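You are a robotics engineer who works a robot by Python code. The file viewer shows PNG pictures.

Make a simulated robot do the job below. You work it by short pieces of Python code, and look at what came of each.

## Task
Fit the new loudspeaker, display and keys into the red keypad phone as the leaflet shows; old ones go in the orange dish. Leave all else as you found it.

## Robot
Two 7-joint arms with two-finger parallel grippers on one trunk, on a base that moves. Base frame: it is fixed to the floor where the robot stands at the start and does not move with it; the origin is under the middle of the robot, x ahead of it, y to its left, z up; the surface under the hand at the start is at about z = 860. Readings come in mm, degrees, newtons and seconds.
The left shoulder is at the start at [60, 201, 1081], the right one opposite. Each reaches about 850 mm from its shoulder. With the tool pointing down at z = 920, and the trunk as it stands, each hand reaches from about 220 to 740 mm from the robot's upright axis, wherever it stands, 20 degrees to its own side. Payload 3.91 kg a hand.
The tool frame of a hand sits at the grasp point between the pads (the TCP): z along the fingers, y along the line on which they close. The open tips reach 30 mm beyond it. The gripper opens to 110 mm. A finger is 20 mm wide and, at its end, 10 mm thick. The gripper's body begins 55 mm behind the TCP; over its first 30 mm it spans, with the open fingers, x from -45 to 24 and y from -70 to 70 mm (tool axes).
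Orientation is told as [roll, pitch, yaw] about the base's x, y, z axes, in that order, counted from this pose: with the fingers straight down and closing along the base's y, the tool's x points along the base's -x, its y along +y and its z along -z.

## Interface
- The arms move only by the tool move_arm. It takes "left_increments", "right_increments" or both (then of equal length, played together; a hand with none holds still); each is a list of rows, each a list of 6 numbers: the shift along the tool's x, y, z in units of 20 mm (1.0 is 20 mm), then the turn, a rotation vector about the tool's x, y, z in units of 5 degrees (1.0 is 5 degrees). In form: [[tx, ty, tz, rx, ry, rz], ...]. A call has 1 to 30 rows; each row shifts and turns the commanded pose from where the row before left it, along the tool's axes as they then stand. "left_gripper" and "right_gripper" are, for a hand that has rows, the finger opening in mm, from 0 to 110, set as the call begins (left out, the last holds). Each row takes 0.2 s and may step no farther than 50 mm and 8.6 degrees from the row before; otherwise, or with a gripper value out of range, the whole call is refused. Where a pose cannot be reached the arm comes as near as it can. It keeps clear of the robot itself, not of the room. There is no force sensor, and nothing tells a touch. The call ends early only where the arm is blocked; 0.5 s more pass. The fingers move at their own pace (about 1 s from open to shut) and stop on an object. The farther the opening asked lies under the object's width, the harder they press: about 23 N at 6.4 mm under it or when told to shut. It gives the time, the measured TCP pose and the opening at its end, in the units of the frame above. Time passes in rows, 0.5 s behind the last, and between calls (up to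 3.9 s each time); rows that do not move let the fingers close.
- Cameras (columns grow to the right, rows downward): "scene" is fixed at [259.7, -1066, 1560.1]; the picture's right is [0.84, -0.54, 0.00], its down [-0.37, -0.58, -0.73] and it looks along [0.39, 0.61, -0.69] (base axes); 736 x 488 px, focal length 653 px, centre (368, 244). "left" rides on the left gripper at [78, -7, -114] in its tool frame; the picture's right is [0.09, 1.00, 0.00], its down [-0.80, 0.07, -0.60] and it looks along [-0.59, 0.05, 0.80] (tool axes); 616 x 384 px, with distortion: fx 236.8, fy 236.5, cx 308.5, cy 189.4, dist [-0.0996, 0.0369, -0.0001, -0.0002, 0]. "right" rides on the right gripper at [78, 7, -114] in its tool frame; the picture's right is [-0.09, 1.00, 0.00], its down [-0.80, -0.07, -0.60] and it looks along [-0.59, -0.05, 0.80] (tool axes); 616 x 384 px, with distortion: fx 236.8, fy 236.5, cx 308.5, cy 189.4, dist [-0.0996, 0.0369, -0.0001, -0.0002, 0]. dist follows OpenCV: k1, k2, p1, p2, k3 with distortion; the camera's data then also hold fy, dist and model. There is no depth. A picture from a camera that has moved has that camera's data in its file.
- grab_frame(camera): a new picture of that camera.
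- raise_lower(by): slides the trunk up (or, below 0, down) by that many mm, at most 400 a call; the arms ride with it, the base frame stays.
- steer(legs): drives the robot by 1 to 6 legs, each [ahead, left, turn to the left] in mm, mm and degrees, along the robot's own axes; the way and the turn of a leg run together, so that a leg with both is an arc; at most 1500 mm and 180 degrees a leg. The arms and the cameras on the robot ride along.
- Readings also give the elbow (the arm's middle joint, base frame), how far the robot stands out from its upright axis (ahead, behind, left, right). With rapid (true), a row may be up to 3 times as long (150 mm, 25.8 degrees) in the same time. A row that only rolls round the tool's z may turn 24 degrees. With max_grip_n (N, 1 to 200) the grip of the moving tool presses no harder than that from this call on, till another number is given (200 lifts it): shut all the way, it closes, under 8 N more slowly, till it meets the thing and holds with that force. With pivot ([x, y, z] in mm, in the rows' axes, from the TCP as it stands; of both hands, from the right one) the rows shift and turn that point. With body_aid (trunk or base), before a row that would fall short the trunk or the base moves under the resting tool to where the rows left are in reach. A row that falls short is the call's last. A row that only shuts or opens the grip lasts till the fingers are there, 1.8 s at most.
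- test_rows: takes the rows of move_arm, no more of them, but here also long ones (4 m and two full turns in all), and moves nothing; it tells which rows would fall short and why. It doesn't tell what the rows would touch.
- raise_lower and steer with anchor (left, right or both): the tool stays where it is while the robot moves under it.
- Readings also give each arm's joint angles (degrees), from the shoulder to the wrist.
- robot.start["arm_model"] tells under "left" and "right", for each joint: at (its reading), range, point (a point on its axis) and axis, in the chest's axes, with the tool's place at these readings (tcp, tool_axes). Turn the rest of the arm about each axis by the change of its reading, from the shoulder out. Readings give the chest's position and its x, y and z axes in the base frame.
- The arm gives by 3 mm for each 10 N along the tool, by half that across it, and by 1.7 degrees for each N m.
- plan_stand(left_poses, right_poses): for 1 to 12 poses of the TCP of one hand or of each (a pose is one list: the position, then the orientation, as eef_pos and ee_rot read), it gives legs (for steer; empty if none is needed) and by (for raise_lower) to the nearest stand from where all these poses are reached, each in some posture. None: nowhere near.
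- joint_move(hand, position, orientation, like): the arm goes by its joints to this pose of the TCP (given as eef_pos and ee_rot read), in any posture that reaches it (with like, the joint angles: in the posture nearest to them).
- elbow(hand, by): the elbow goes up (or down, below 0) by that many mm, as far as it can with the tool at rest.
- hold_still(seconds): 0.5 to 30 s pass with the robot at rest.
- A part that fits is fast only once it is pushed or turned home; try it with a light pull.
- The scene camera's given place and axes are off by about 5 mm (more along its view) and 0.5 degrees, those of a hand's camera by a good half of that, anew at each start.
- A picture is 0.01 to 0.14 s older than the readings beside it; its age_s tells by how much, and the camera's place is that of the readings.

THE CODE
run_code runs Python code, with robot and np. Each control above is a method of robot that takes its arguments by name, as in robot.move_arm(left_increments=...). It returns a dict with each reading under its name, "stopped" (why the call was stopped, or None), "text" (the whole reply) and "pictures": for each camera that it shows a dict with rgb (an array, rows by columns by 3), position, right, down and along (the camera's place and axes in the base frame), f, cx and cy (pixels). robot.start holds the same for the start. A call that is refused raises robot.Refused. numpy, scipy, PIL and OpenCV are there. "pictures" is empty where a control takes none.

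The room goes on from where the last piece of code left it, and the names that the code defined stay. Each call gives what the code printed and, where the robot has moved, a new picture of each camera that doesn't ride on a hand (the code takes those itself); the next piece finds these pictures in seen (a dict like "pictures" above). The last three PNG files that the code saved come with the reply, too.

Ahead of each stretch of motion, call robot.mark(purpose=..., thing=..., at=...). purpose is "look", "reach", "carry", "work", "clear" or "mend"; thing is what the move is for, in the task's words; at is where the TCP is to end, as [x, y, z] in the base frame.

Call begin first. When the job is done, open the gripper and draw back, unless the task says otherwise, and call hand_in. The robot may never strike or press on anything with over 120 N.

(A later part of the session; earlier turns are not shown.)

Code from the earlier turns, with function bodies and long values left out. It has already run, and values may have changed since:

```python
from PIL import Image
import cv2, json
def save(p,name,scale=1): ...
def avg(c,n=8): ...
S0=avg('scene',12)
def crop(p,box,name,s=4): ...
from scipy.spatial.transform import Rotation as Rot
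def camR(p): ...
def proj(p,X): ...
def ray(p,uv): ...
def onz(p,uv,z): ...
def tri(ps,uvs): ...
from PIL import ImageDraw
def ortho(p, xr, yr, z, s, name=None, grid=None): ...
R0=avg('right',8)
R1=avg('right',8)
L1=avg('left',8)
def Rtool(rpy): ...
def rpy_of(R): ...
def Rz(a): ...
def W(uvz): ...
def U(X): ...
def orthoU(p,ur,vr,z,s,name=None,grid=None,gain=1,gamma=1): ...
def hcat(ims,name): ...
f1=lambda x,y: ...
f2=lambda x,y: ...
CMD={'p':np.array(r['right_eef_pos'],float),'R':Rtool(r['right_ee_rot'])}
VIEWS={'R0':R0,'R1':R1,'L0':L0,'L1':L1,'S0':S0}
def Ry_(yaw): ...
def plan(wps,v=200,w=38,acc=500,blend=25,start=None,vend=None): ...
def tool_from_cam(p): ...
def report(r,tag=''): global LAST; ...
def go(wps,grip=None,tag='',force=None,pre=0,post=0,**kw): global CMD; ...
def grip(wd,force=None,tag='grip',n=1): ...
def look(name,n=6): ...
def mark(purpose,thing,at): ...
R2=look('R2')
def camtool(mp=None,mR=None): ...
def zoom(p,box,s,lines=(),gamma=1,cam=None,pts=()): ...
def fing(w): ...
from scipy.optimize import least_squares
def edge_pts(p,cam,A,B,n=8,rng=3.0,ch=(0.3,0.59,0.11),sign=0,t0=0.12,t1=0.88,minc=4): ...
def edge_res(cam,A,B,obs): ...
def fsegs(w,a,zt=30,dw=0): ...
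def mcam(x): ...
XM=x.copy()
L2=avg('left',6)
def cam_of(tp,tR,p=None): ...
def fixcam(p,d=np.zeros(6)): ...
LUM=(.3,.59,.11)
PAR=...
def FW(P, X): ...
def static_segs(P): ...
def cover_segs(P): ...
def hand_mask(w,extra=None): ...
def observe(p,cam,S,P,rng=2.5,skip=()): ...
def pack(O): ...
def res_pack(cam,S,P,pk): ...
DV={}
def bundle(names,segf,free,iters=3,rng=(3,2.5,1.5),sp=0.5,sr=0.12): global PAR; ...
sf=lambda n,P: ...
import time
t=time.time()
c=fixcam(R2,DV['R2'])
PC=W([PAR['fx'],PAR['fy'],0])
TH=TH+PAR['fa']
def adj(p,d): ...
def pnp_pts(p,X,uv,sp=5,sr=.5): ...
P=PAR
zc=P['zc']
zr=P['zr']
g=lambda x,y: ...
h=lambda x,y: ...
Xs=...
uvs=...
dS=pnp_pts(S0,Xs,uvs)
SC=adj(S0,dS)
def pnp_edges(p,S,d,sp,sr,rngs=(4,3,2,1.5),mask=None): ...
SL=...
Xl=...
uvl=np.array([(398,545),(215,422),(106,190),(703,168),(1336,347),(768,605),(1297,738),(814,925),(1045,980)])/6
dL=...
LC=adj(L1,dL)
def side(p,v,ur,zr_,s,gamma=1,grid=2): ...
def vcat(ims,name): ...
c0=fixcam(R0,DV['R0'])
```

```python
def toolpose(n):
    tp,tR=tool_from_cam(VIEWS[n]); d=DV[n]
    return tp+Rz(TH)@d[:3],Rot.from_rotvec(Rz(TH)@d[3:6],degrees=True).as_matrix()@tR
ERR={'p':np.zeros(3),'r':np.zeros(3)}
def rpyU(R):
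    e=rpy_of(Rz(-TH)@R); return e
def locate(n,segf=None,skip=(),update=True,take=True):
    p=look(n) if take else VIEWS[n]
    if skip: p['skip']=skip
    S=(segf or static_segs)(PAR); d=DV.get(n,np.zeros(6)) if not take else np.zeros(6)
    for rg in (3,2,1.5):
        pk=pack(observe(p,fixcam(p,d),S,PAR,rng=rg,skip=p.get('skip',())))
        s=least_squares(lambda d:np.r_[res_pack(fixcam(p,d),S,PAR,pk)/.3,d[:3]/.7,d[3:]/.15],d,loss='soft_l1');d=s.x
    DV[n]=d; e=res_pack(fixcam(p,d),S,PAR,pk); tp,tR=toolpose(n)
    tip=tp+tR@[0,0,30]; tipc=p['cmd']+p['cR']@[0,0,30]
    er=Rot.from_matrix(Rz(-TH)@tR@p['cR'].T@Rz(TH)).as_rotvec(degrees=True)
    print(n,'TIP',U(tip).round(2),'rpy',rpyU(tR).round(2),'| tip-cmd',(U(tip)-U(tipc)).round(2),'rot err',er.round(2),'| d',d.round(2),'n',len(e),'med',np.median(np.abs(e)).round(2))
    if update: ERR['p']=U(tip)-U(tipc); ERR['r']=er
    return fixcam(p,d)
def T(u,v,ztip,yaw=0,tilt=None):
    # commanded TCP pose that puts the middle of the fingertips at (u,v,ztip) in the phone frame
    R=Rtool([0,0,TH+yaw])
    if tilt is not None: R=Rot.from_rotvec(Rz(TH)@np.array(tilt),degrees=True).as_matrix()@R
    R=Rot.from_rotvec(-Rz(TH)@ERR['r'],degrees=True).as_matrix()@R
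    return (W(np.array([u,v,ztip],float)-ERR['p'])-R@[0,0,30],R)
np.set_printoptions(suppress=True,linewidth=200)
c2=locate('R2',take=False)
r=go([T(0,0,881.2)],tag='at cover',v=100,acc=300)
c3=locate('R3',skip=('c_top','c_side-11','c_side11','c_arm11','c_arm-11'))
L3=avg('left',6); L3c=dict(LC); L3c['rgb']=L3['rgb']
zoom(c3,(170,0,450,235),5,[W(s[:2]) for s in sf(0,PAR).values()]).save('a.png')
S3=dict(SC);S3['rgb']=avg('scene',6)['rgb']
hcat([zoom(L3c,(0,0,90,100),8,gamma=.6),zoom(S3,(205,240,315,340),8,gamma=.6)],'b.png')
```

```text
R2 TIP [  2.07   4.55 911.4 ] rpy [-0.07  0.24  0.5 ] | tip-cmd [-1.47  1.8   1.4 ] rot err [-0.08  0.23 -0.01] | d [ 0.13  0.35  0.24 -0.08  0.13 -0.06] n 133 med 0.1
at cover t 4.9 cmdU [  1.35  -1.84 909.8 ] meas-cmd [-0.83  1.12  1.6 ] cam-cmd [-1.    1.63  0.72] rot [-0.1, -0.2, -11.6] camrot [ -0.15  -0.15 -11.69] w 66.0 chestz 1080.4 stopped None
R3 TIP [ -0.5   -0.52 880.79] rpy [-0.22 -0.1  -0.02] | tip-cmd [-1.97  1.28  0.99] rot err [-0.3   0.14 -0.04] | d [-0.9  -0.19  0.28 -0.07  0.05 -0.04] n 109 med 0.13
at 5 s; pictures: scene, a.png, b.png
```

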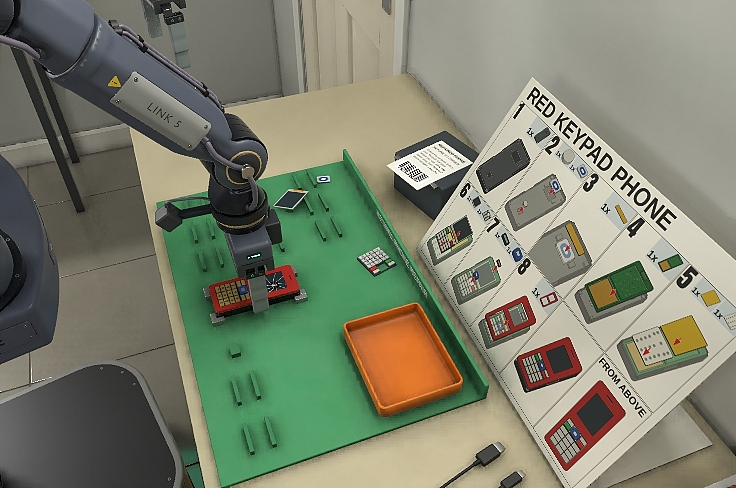

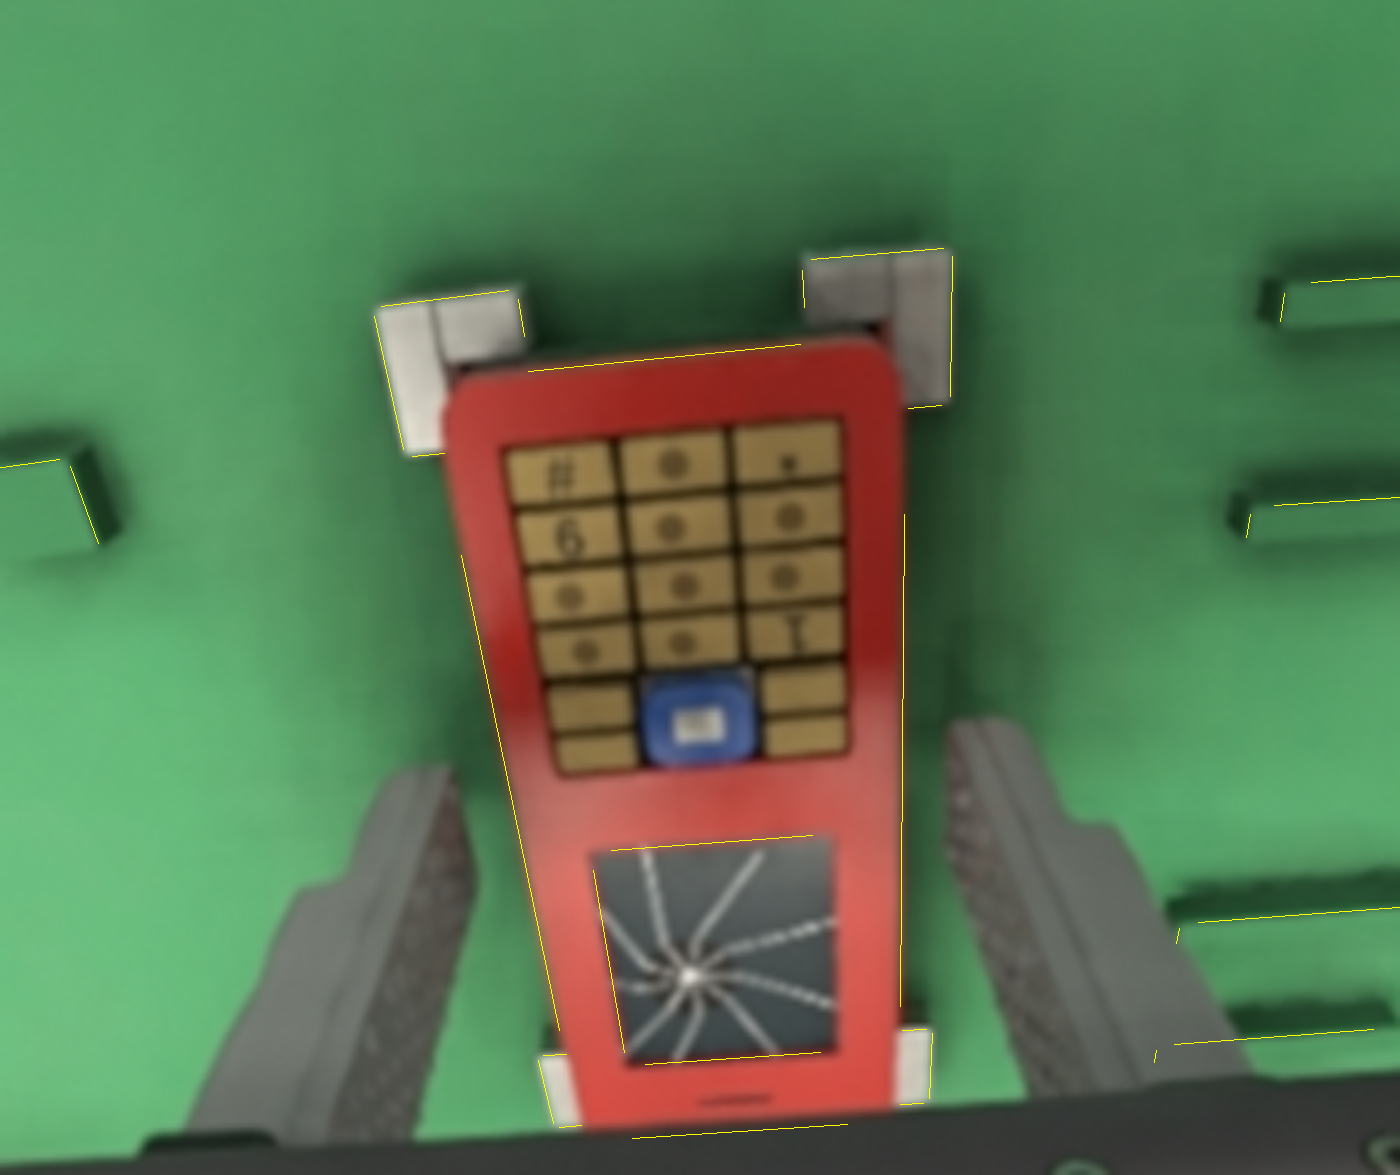

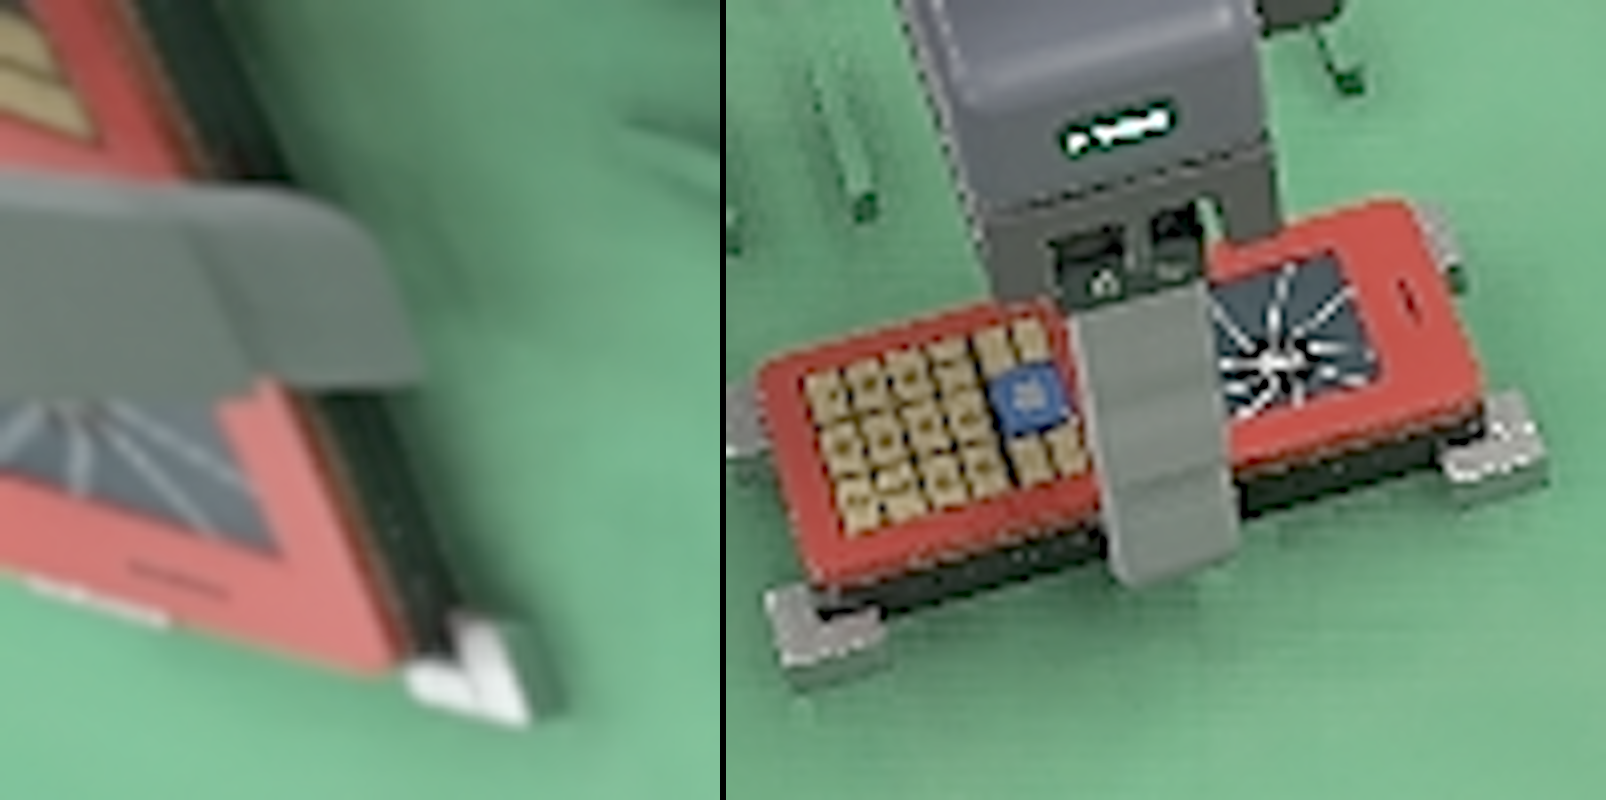

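```python
mark('work','red front cover',W([0,0,919]))
r=go([T(-0.3,-0.1,880.9)],grip=0,force=16,tag='close',post=7)
c4=locate('R4',skip=('c_top','c_side-11','c_side11','c_arm11','c_arm-11'),update=False)
r=go([T(-0.3,-0.1,889)],tag='pull',v=15,acc=60)
c5=locate('R5',skip=('c_top','c_side-11','c_side11','c_arm11','c_arm-11'),update=False)
hcat([zoom(c4,(230,30,400,235),5),zoom(c5,(230,30,400,235),5)],'a.png')
def sides(name='b.png',g=.6):
    global L3c,S3
    L3c=dict(LC); L3c['rgb']=avg('left',4)['rgb']; S3=dict(SC);S3['rgb']=avg('scene',4)['rgb']
    hcat([zoom(L3c,(0,0,90,100),8,gamma=g),zoom(S3,(195,240,325,340),8,gamma=g)],name)
sides()
```

```text
close t 6.6 cmdU [  1.6   -1.53 909.91] meas-cmd [-2.23 -0.04  0.09] cam-cmd [-1.73  1.13  1.61] rot [0.4, 0.0, -11.7] camrot [  0.33  -0.19 -11.64] w 51.6 chestz 1080.4 stopped None
R4 TIP [  0.01  -0.16 880.33] rpy [ 0.3  -0.12 -0.03] | tip-cmd [-1.66  1.22  0.42] rot err [ 0.    0.01 -0.06] | d [ 0.07  0.09 -1.18 -0.04  0.06 -0.09] n 112 med 0.11
pull t 7.6 cmdU [  1.6   -1.53 918.01] meas-cmd [ 0.29  2.12 -0.71] cam-cmd [-1.87  1.6  -0.47] rot [0.4, 0.0, -11.7] camrot [  0.34  -0.06 -11.62] w 51.6 chestz 1080.4 stopped None
R5 TIP [  0.49   0.4  888.21] rpy [ 0.35 -0.05 -0.01] | tip-cmd [-1.18  1.78  0.2 ] rot err [ 0.05  0.09 -0.04] | d [ 0.73  0.15  0.67  0.01  0.01 -0.1 ] n 114 med 0.11
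at 8 s; pictures: scene, a.png, b.png
```

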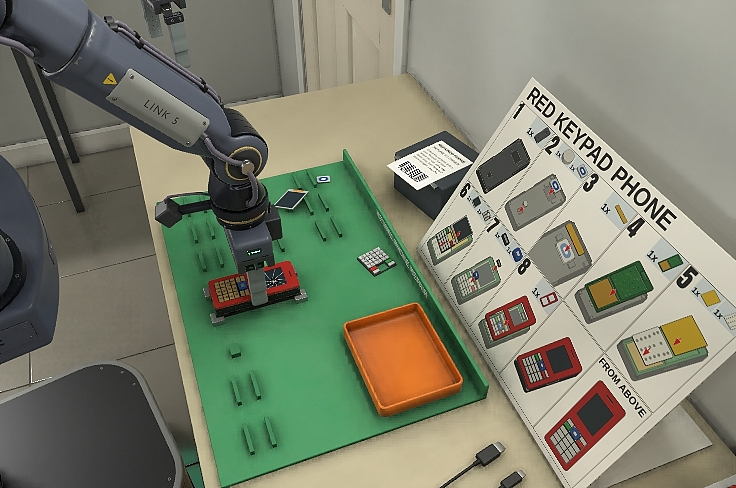

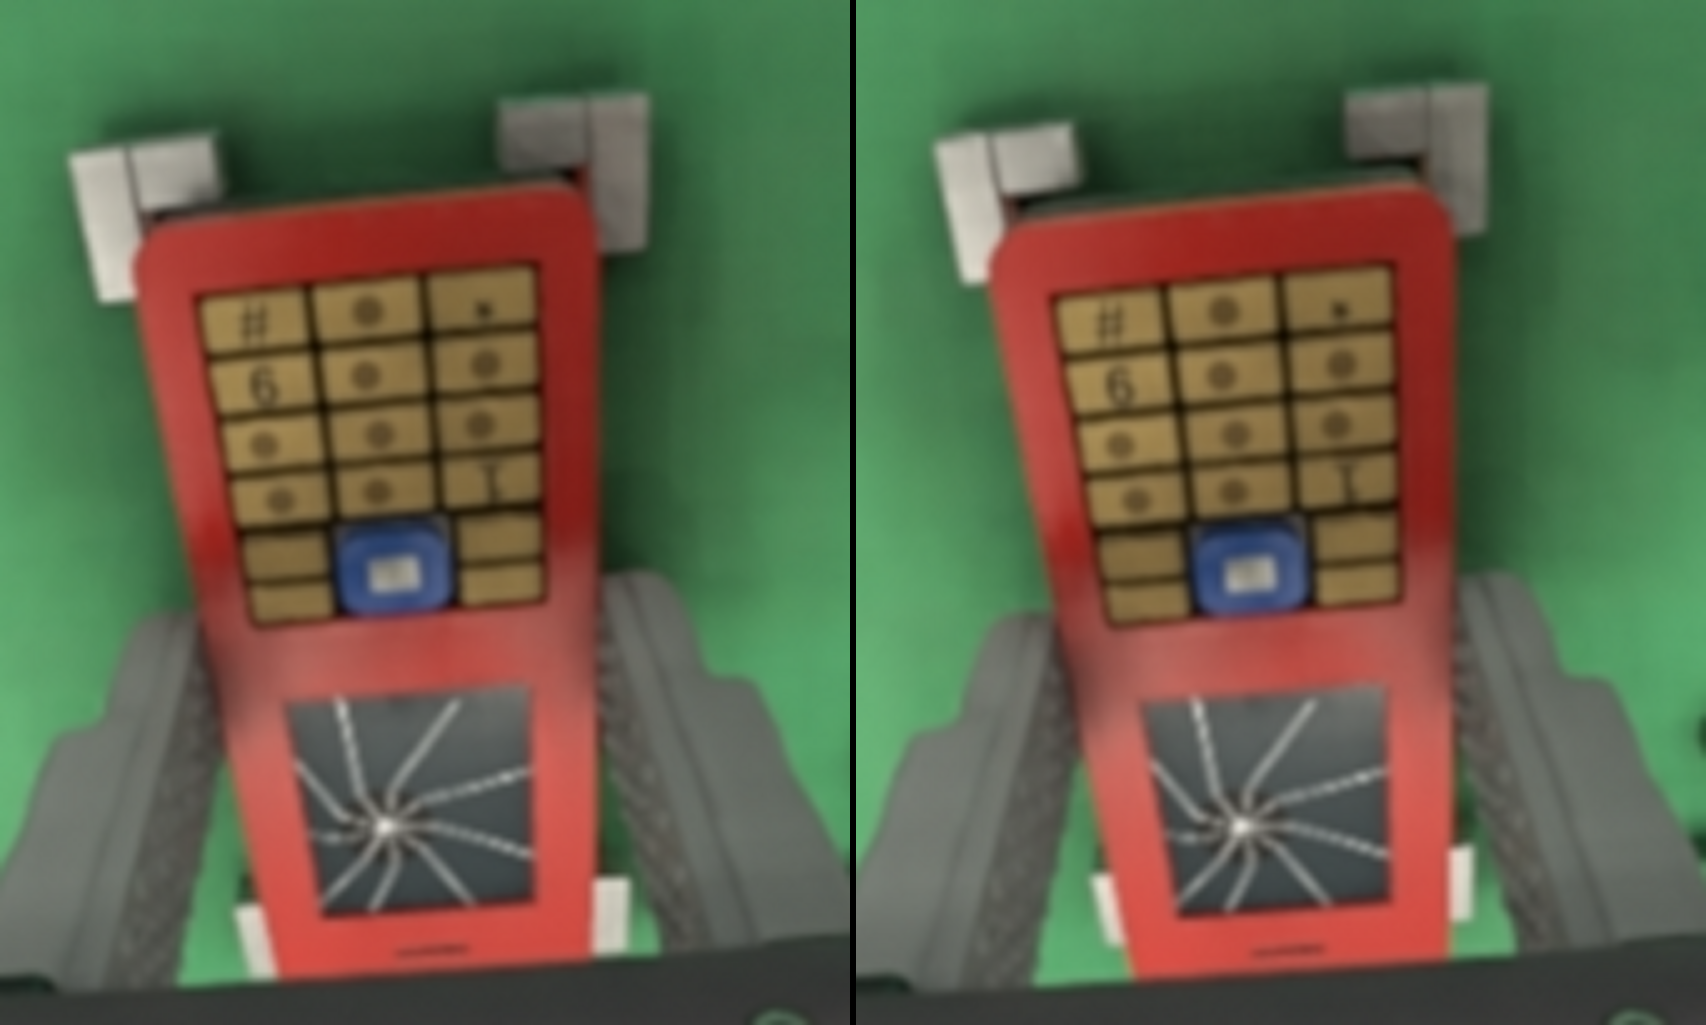

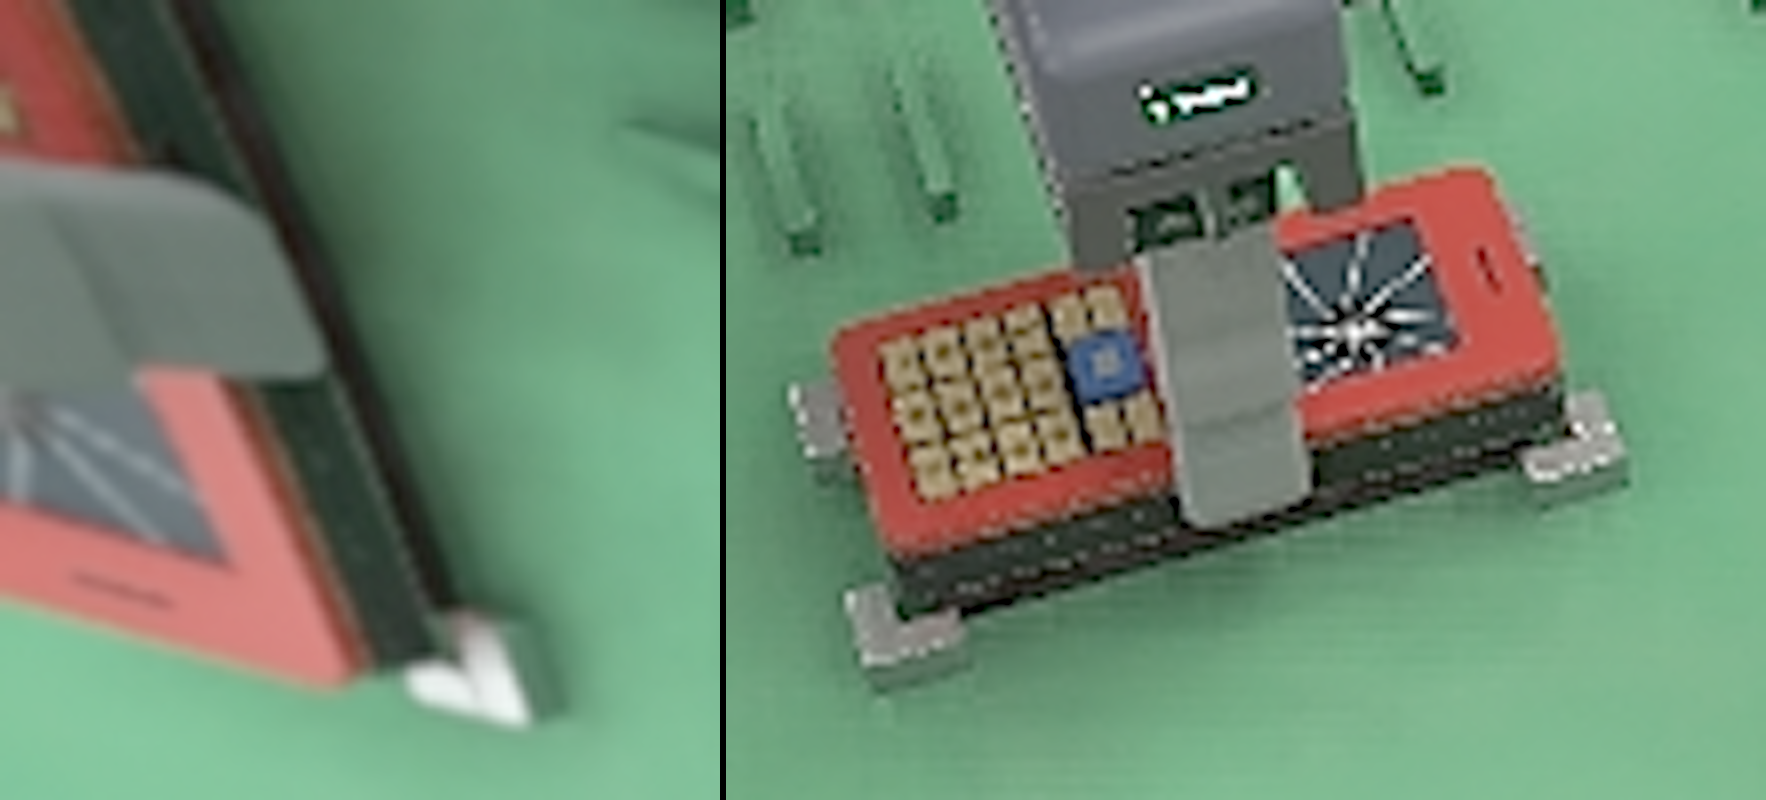

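```python
L5=dict(LC);L5['rgb']=avg('left',16)['rgb'];S5=dict(SC);S5['rgb']=avg('scene',16)['rgb']
vcat([side(LC,26.2,(-70,70),(858,900),8,.45),side(L5,26.2,(-70,70),(858,900),8,.45),side(SC,-26.2,(-70,70),(858,900),8,.45),side(S5,-26.2,(-70,70),(858,900),8,.45)],'a.png')
hcat([zoom(c4,(235,40,375,100),6,gamma=.45),zoom(c5,(235,40,375,100),6,gamma=.45)],'b.png')
```

```text
at 8 s; pictures: a.png, b.png
```

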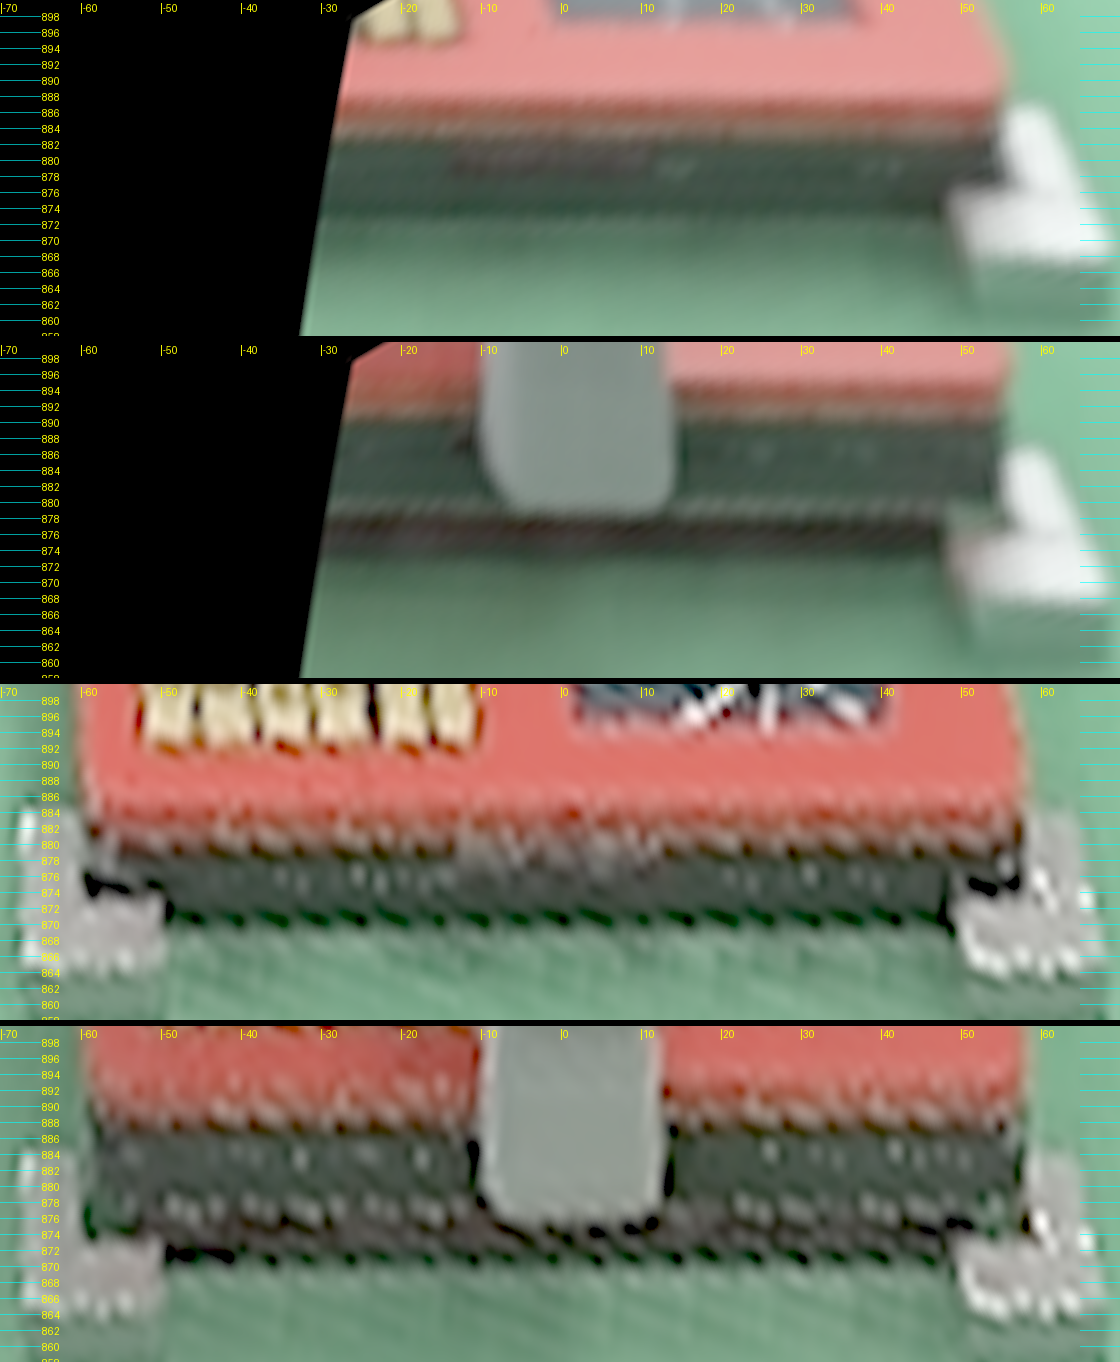

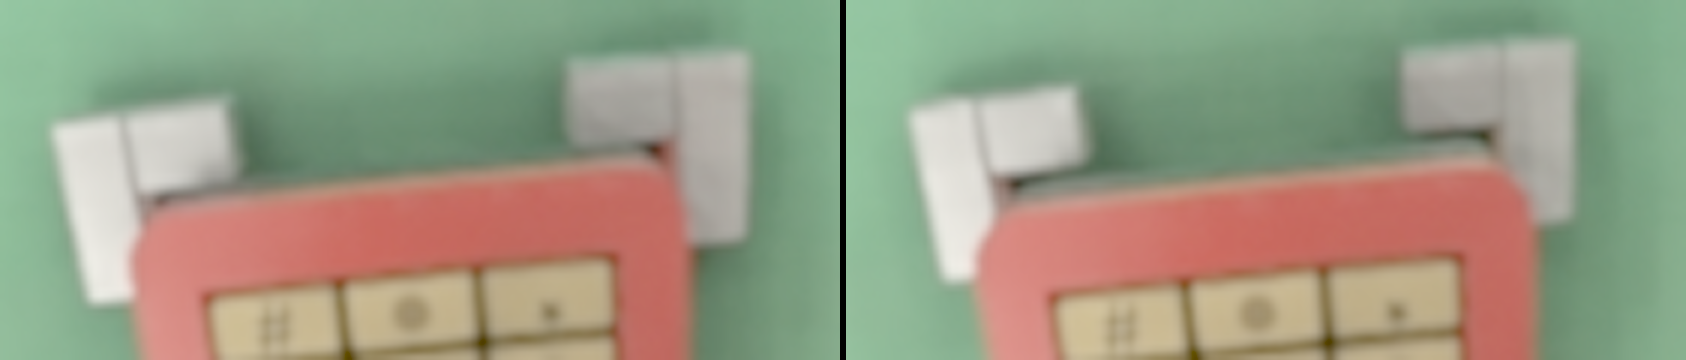

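```python
# shape of the right hand from the scene picture (tool frame overlay)
tp,tR=toolpose('R5')
def tb(x0,x1,y0,y1,z0,z1,tp,tR):
    c=[[x,y,z] for x in(x0,x1) for y in(y0,y1) for z in(z0,z1)]; c=np.array(c,float)@tR.T+tp
    return [c[[i,j]] for i in range(8) for j in range(i+1,8) if bin(i^j).count('1')==1]
Ls_=tb(-45,24,-70,70,-55,-85,tp,tR)+tb(66,106,-15,27,-100,-140,tp,tR)
zoom(S5,(130,90,330,330),5,Ls_,gamma=.7).save('a.png')
def LT(u,v,z,az,beta):
    # left TCP pose: lower edge of the closed tips at (u,v,z), hand leaning toward azimuth az by beta
    azr,b=np.radians(az),np.radians(beta)
    a=np.array([np.sin(b)*np.cos(azr),np.sin(b)*np.sin(azr),np.cos(b)]); m=np.array([-np.cos(b)*np.cos(azr),-np.cos(b)*np.sin(azr),np.sin(b)])
    zt=-a; xt=-m; R=Rz(TH)@np.stack([xt,np.cross(zt,xt),zt],1)
    return W([u,v,z])-R@[10,0,30],R
LCMD={'p':np.mean([[516.1,-104.1,1097.3],[514.9,-103.2,1097.7],LAST['left_eef_pos']],0),'R':Rtool([0.15,0.2,0])}
print(LCMD['p'],LAST['left_eef_pos'],LAST['left_ee_rot'])
for az,be in ((180,65),(165,65),(150,63)):
    p1,R1_=LT(-30,0,886,az,be)
    rows,_=plan([(p1+W([-60,120,0])-PC+[0,0,50],R1_),(p1+R1_@[0,0,-40]+[0,0,10],R1_),(p1,R1_)],start=LCMD)
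    t=robot.test_rows(left_increments=rows); print(az,be,len(rows),rpy_of(R1_).round(1),t['text'])
```

```text
[ 515.3        -103.53333333 1097.56666667] [514.9, -103.3, 1097.7] [0.2, 0.2, 0.0]
180 65 15 [  0.  -65.  -11.7] left hand would fall short: row 9, 10, 11, 12, 13 (row 9: the arm would meet the other arm; short by 7.0 mm and 2.0 degrees; another posture of the arm reaches the last pose; with body_aid the robot looks for a place from which the rows are in reach)
165 65 15 [ -0.  -65.  -26.7] left hand would fall short: row 11, 12, 13, 14, 15 (row 11: the arm would meet the other arm; short by 19.0 mm and 1.0 degrees; another posture of the arm reaches the last pose; with body_aid the robot looks for a place from which the rows are in reach)
150 63 16 [ -0.  -63.  -41.7] every row is in reach
at 8 s; pictures: scene, a.png
```

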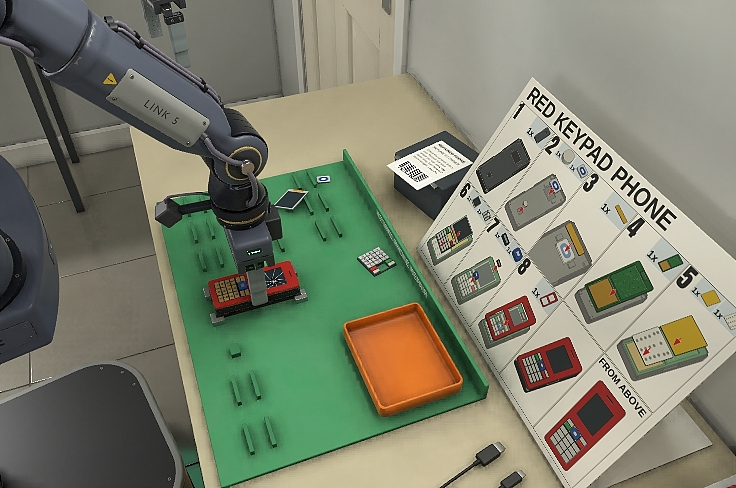

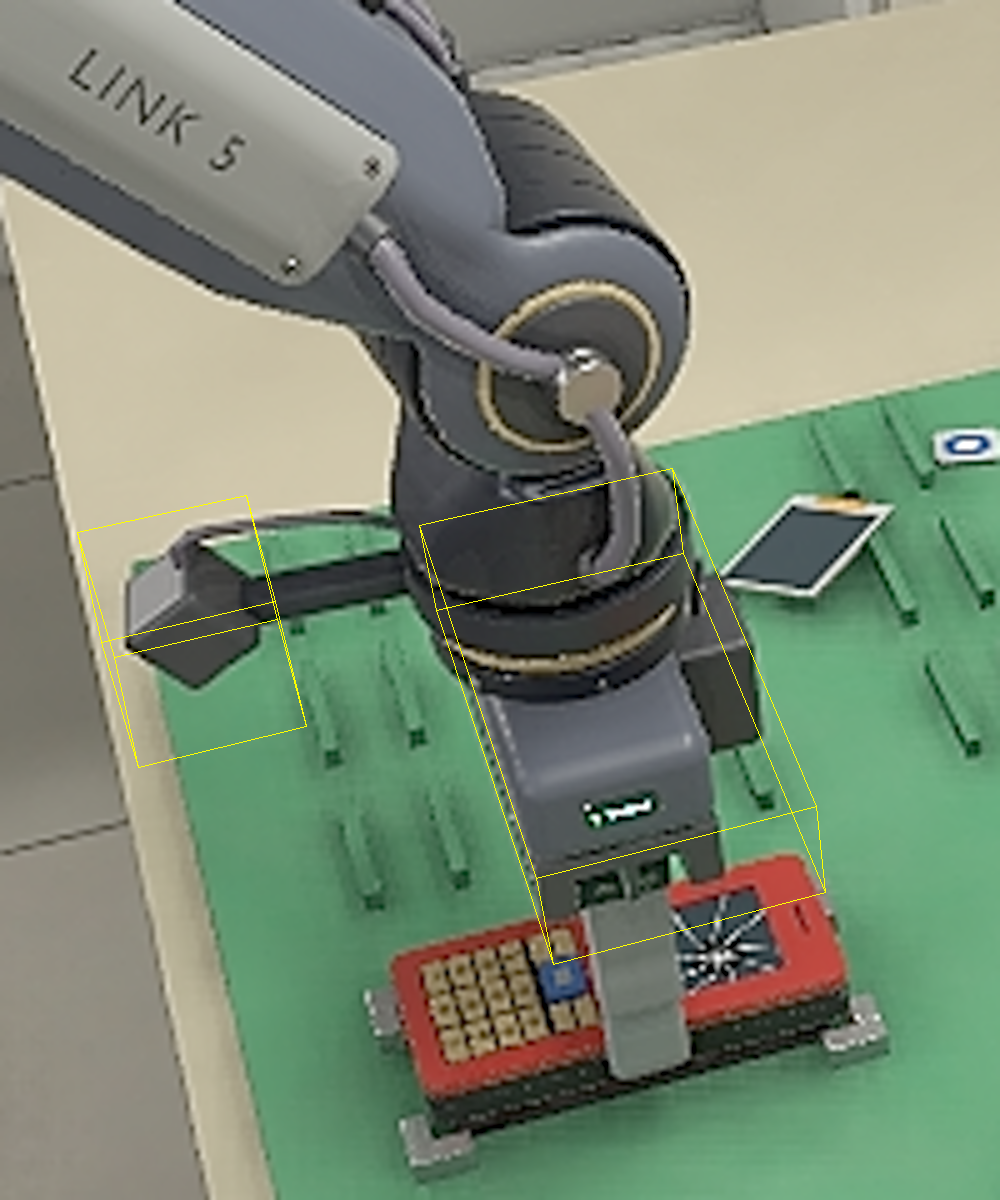

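```python
mark('mend','red keypad phone',W([0,0,910.3]))
ERR['p']=np.array([-1.6,1.55,0.6])
r=go([T(0,-0.1,880.2)],tag='set back',v=15,acc=60)
SK=('c_top','c_side-11','c_side11','c_arm11','c_arm-11')
c6=locate('R6',skip=SK,update=False)
hcat([zoom(c4,(230,30,400,235),5),zoom(c6,(230,30,400,235),5)],'a.png')
def lplan(wps,**kw): return plan(wps,start=LCMD,**kw)
p1,R1_=LT(-30,0,886,148,63)
pre=p1+R1_@[0,0,-22]+[0,0,8]
wps=[(p1+W([-70,110,0])-PC+[0,0,60],R1_),(pre,R1_)]
rows,_=lplan(wps,blend=60)
print(len(rows),robot.test_rows(left_increments=rows)['text'])
p,R=LCMD['p'].copy(),LCMD['R'].copy()
for q in rows:
    p=p+R@np.array(q[:3])*20;R=R@Rot.from_rotvec(np.array(q[3:])*5,degrees=True).as_matrix()
    print(U(p).round(0),'cam',U(p+R@[85,-7,-120]).round(0),'wrist',(p+R@[0,0,-205]).round(0))
```

```text
set back t 8.7 cmdU [  1.53  -1.81 909.6 ] meas-cmd [-1.73  0.63  2.1 ] cam-cmd [-2.33  2.41  3.05] rot [0.3, -0.2, -11.6] camrot [  0.42  -0.29 -11.64] w 51.7 chestz 1080.5 stopped None
R6 TIP [  0.01   0.35 882.26] rpy [ 0.32 -0.22 -0.06] | tip-cmd [-1.59  2.    2.66] rot err [ 0.02 -0.08 -0.09] | d [ 0.7  -0.42 -0.39 -0.1   0.08 -0.13] n 112 med 0.12
15 every row is in reach
[ -26.  357. 1094.] cam [-112.  333. 1212.] wrist [ 506. -110. 1299.]
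[ -33.  339. 1085.] cam [-129.  320. 1195.] wrist [ 480. -124. 1289.]
[ -42.  316. 1073.] cam [-150.  303. 1172.] wrist [ 445. -140. 1273.]
[ -51.  293. 1060.] cam [-169.  288. 1148.] wrist [ 412. -153. 1255.]
[ -60.  270. 1048.] cam [-187.  274. 1123.] wrist [ 381. -163. 1235.]
[ -69.  247. 1036.] cam [-202.  262. 1097.] wrist [ 351. -171. 1213.]
[ -78.  224. 1023.] cam [-216.  250. 1070.] wrist [ 324. -177. 1189.]
[ -87.  201. 1011.] cam [-226.  238. 1043.] wrist [ 300. -182. 1163.]
[-96. 179. 999.] cam [-235.  226. 1016.] wrist [ 279. -186. 1136.]
[-105.  154.  986.] cam [-240.  212.  987.] wrist [ 262. -191. 1106.]
[-107.  121.  970.] cam [-238.  188.  957.] wrist [ 252. -206. 1073.]
[-99.  87. 954.] cam [-227.  158.  934.] wrist [ 253. -233. 1048.]
[-83.  55. 940.] cam [-210.  126.  919.] wrist [ 263. -267. 1034.]
[-70.  31. 930.] cam [-197.  102.  909.] wrist [ 270. -293. 1023.]
[-65.  22. 927.] cam [-193.   93.  905.] wrist [ 273. -303. 1020.]
at 9 s; pictures: scene, a.png
```

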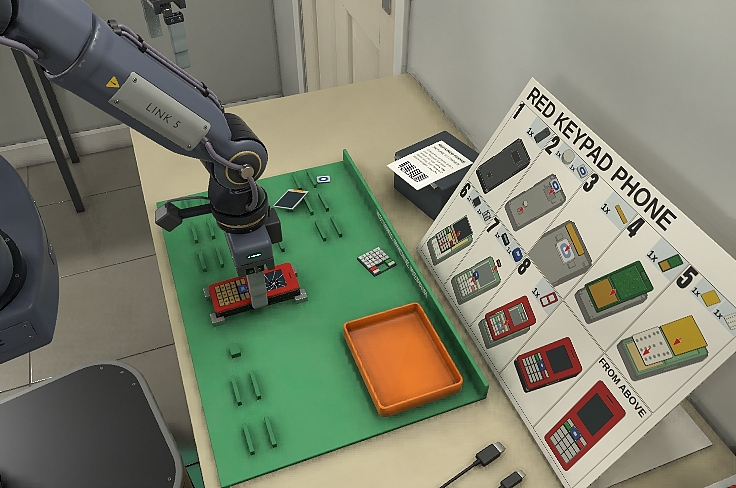

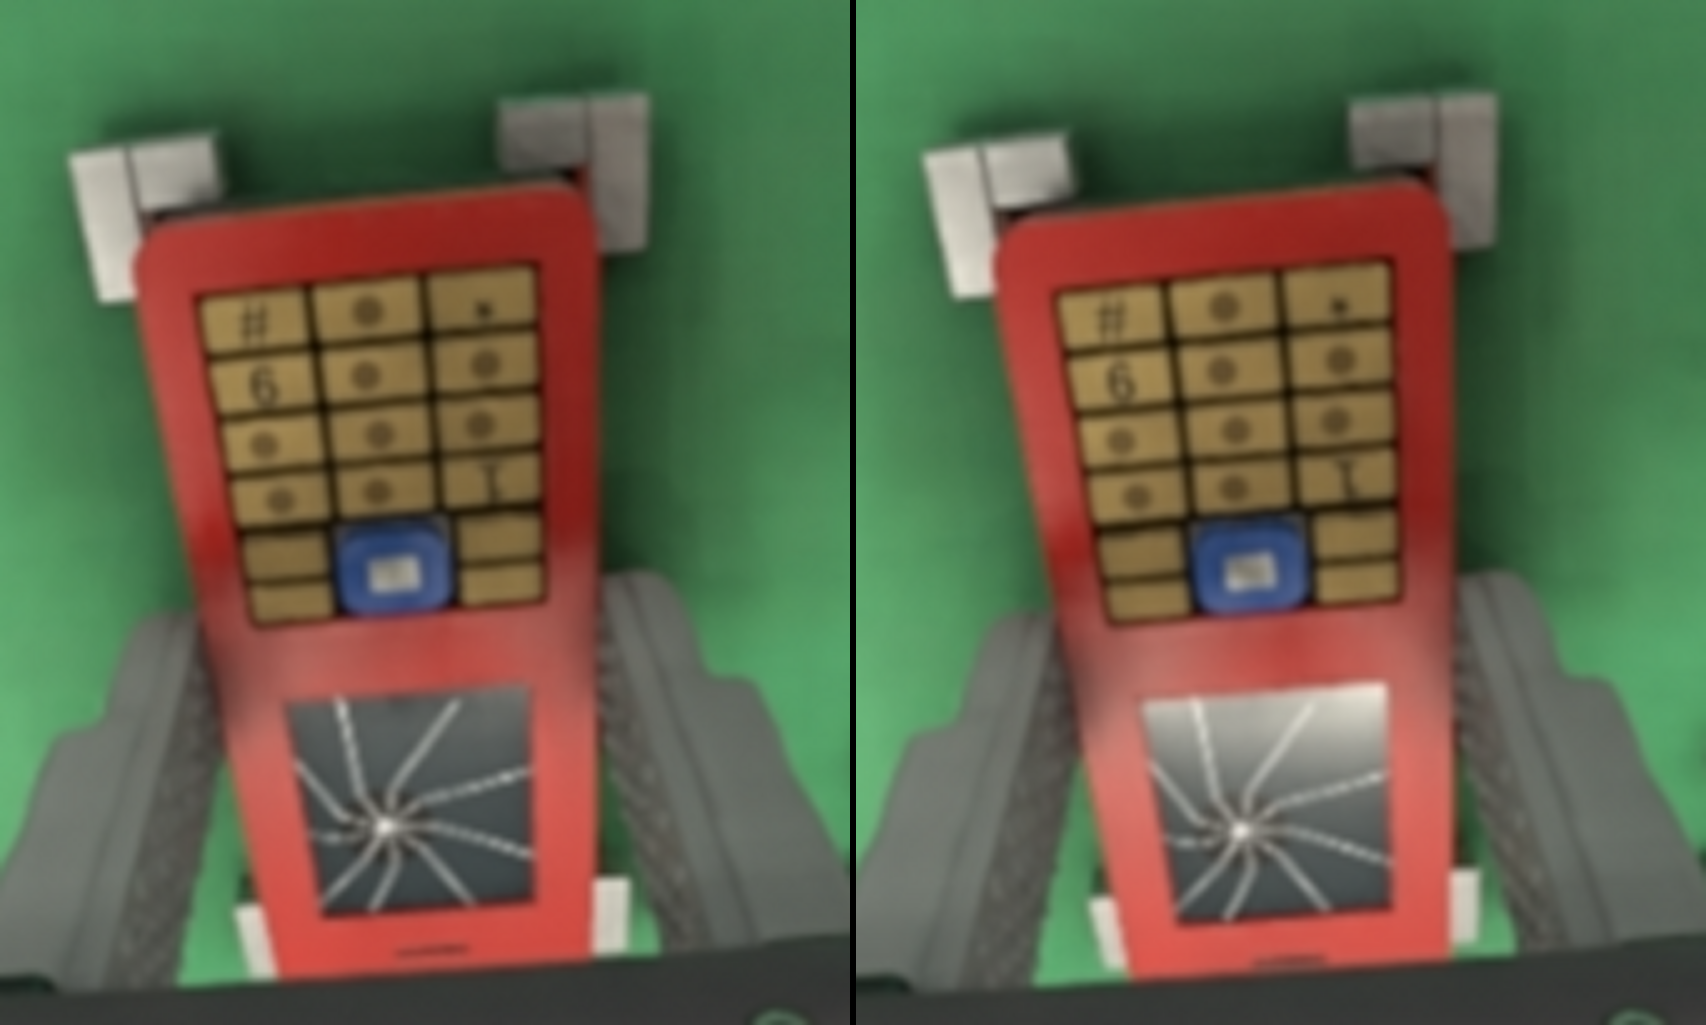

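```python
def xf(x,X,c=(0,0,0)):
    c=np.array(c,float); return (np.asarray(X,float)-c)@Rot.from_rotvec(x[3:6],degrees=True).as_matrix().T+c+x[:3]
def fit_rigid(cams,S,x0=np.zeros(6),c=(0,0,0),prior=(5,5,5,5,5,5),rngs=(3,2,1.5),mask=True,minc=6,verbose=True):
    x=np.array(x0,float); x0=x.copy()
    def Sx(x): return {k:(xf(x,s[0],c),xf(x,s[1],c))+tuple(s[2:]) for k,s in S.items()}
    for rg in rngs:
        pks=[]
        for cam,w,skip in cams:
            m=hand_mask(w) if w is not None else None;O={}
            for k,s in Sx(x).items():
                if any(k.startswith(q) for q in skip): continue
                A,B,ch,n=s[:4]
                o=edge_pts(cam,cam,W(A),W(B),n=n,rng=rg,ch=ch,t0=.1 if n>1 else .5,t1=.9,minc=minc,sign=s[4] if len(s)>4 else 0)
                if m is not None: o=[q for q in o if not m[int(np.clip(q[1][1],0,383)),int(np.clip(q[1][0],0,615))]]
                if o:O[k]=o
            pks.append(pack(O))
        s=least_squares(lambda x:np.concatenate([res_pack(cm[0],Sx(x),PAR,pk)/.25 for cm,pk in zip(cams,pks)]+[(x-x0)/np.array(prior)]),x,loss='soft_l1');x=s.x
    sd=np.sqrt(np.diag(np.linalg.inv(s.jac.T@s.jac)))
    if verbose:
        print('pose',x.round(2),'sd',sd.round(2))
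        for cm,pk in zip(cams,pks):
            e=res_pack(cm[0],Sx(x),PAR,pk);ks=np.array(pk[0]);print('   ',{str(k):(int((ks==k).sum()),round(float(np.median(e[ks==k])),2)) for k in dict.fromkeys(pk[0])})
    return x,[W(np.array(s[:2])) for s in Sx(x).values()]
CS=cover_segs(PAR)
CS['cov_s1']=([-45,PAR['cw'],PAR['zt']],[-14,PAR['cw'],PAR['zt']],(1,-1,0),6);CS['cov_s-1']=([-45,-PAR['cw'],PAR['zt']],[-14,-PAR['cw'],PAR['zt']],(1,-1,0),6)
CS['cov_q1']=([28,PAR['cw'],PAR['zt']],[42,PAR['cw'],PAR['zt']],(1,-1,0),4);CS['cov_q-1']=([28,-PAR['cw'],PAR['zt']],[42,-PAR['cw'],PAR['zt']],(1,-1,0),4)
for nm,c,w,z0 in (('R2',c2,66,0),('R3',c3,66,0),('R4',c4,51.6,0),('R5',c5,51.6,8),('R6',c6,51.6,2)):
    print(nm);fit_rigid([(c,w,('cov_t',) if nm!='R2' else ())],CS,x0=[0,0,z0,0,0,0],c=(0,0,884))
zoom(c6,(235,40,375,100),8,gamma=.5).save('a.png');sides(g=.5)
```

```text
R2
pose [ 0.15 -0.14 -0.46  0.48 -0.27  0.06] sd [0.08 0.06 0.23 0.69 0.2  0.08]
    {'cov_s-1': (6, -0.05), 'cov_w-1': (6, 0.0), 'cov_s1': (6, 0.05), 'cov_w1': (6, 0.05), 'cov_t': (6, -0.05), 'cov_b': (6, -0.03), 'cov_w0': (6, 0.08), 'cov_q1': (4, -0.0), 'cov_q-1': (4, 0.04)}
R3
pose [ 0.04 -0.09 -0.25  0.23 -0.39  0.05] sd [0.08 0.07 0.19 0.88 0.2  0.08]
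    {'cov_s-1': (6, -0.09), 'cov_w-1': (6, -0.03), 'cov_s1': (6, 0.12), 'cov_w1': (6, -0.09), 'cov_b': (6, -0.09), 'cov_w0': (6, 0.32), 'cov_q1': (4, -0.07), 'cov_q-1': (4, 0.09)}
R4
pose [ 0.08 -0.33 -0.15  0.41 -0.42  0.08] sd [0.08 0.07 0.19 0.84 0.2  0.08]
    {'cov_s-1': (6, -0.1), 'cov_w-1': (6, 0.0), 'cov_s1': (6, 0.15), 'cov_w1': (6, -0.12), 'cov_b': (6, -0.09), 'cov_w0': (6, 0.3), 'cov_q1': (4, -0.09), 'cov_q-1': (4, 0.09)}
R5
pose [ 0.59  0.16  7.59  1.04 -0.42  0.12] sd [0.09 0.07 0.2  0.87 0.2  0.09]
    {'cov_s-1': (6, -0.07), 'cov_w-1': (6, -0.06), 'cov_s1': (6, 0.1), 'cov_w1': (6, -0.06), 'cov_b': (6, -0.18), 'cov_w0': (6, 0.4), 'cov_q1': (4, 0.49), 'cov_q-1': (4, -0.25)}
R6
pose [ 0.08  0.2   1.69 -0.05 -2.69 -0.01] sd [0.07 0.06 0.16 0.72 0.19 0.09]
    {'cov_s-1': (6, 0.0), 'cov_w-1': (6, -0.01), 'cov_s1': (6, 0.02), 'cov_w1': (6, 0.02), 'cov_b': (6, 0.04), 'cov_w0': (6, -0.01), 'cov_q1': (4, 0.1), 'cov_q-1': (4, 0.0)}
at 9 s; pictures: a.png, b.png
```

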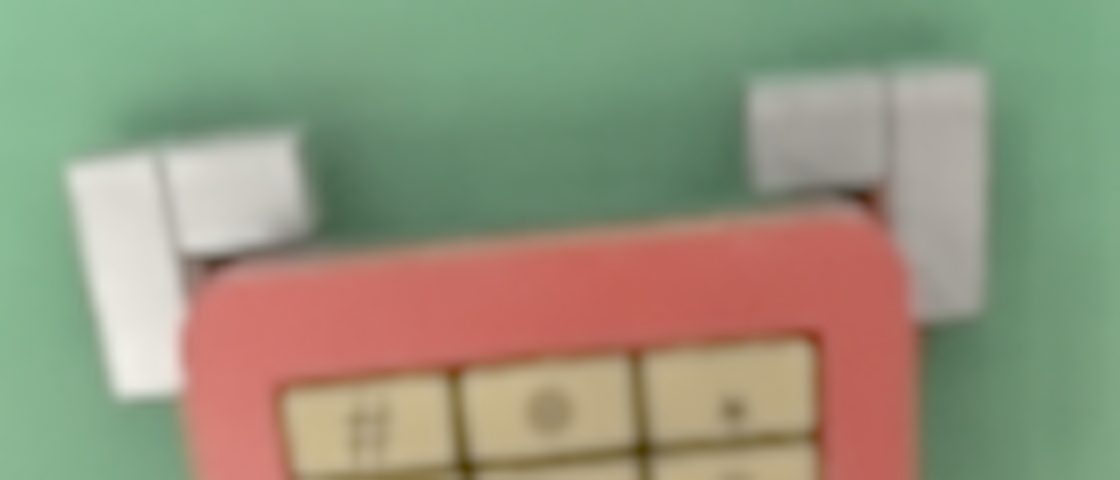

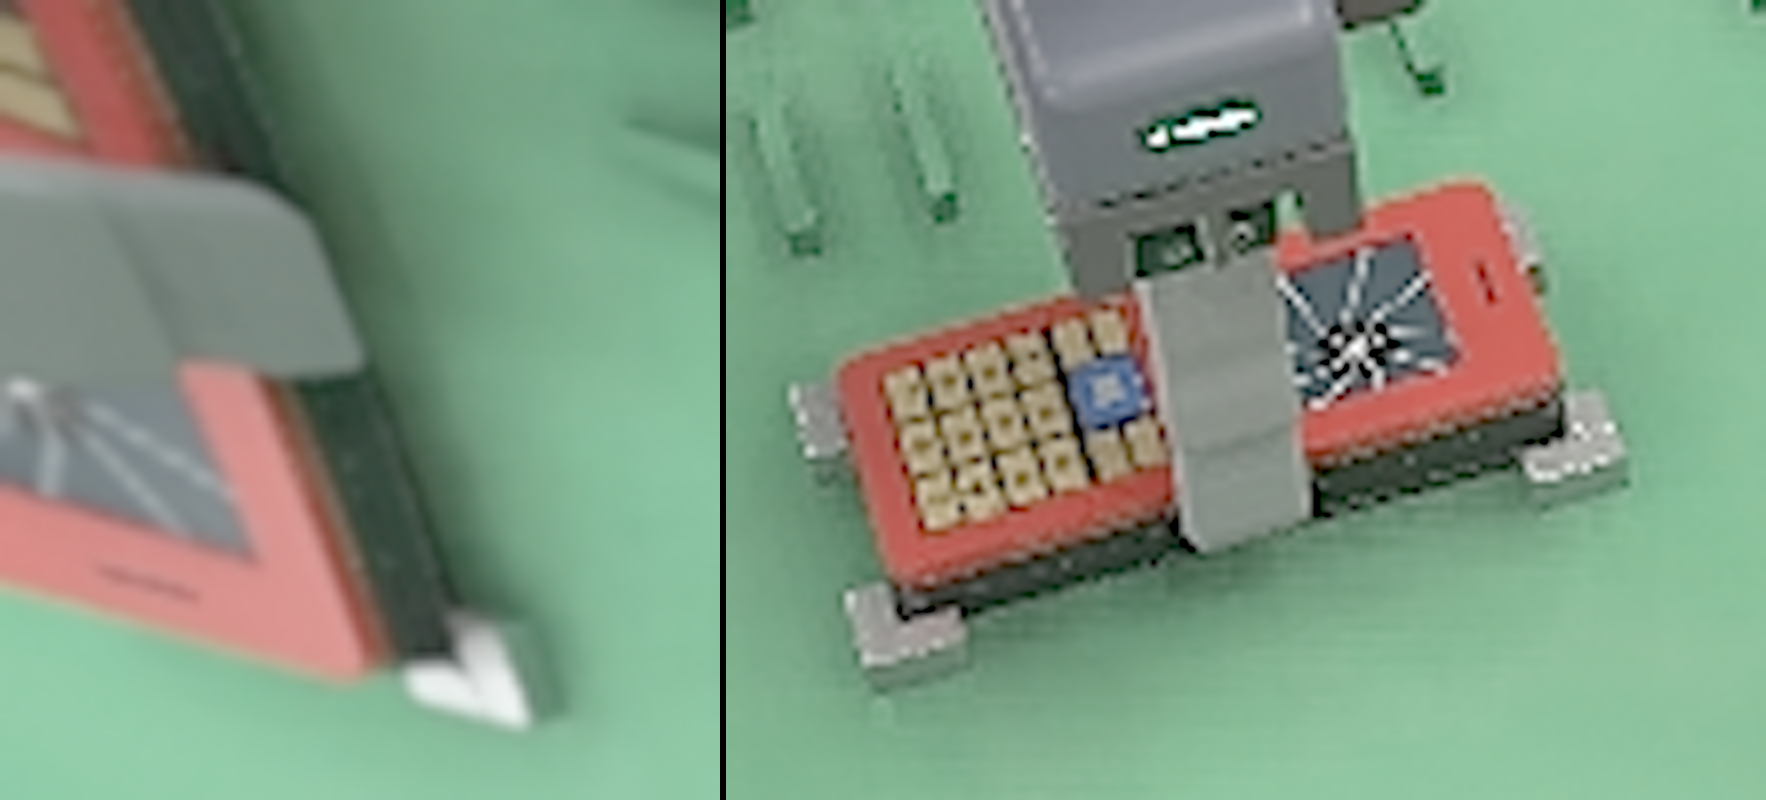

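```python
def rel(du,dv,dz,base=None):
    b=base or CMD; return (b['p']+Rz(TH)@np.array([du,dv,dz],float),b['R'])
mark('mend','red keypad phone',W([0,0,910.3]))
r=go([rel(-0.5,-0.3,1.8),rel(-0.9,-0.45,1.6),rel(-0.8,-0.45,0)],tag='ease in',v=8,acc=40,blend=0.5)
c7=locate('R7',skip=SK,update=False)
fit_rigid([(c7,51.6,('cov_t',))],CS,x0=[0,0,.5,0,-1,0],c=(0,0,884))
sides(g=.5)
```

```text
ease in t 9.7 cmdU [  0.73  -2.26 909.6 ] meas-cmd [-0.71  1.02  0.6 ] cam-cmd [-0.48  2.18  1.94] rot [0.4, 0.2, -11.7] camrot [  0.52  -0.07 -11.68] w 51.6 chestz 1080.4 stopped None
R7 TIP [ -0.2   -0.4  881.32] rpy [ 0.34  0.03 -0.03] | tip-cmd [-1.    1.7   1.72] rot err [ 0.04  0.17 -0.06] | d [-0.43 -0.5  -0.23 -0.17  0.1  -0.05] n 114 med 0.14
pose [-0.14 -0.57  0.9   0.01 -1.88  0.02] sd [0.08 0.07 0.17 0.76 0.2  0.08]
    {'cov_s-1': (6, -0.08), 'cov_w-1': (6, 0.0), 'cov_s1': (6, 0.06), 'cov_w1': (6, -0.05), 'cov_b': (6, -0.04), 'cov_w0': (6, 0.13), 'cov_q1': (4, -0.01), 'cov_q-1': (4, 0.0)}
at 10 s; pictures: scene, b.png
```

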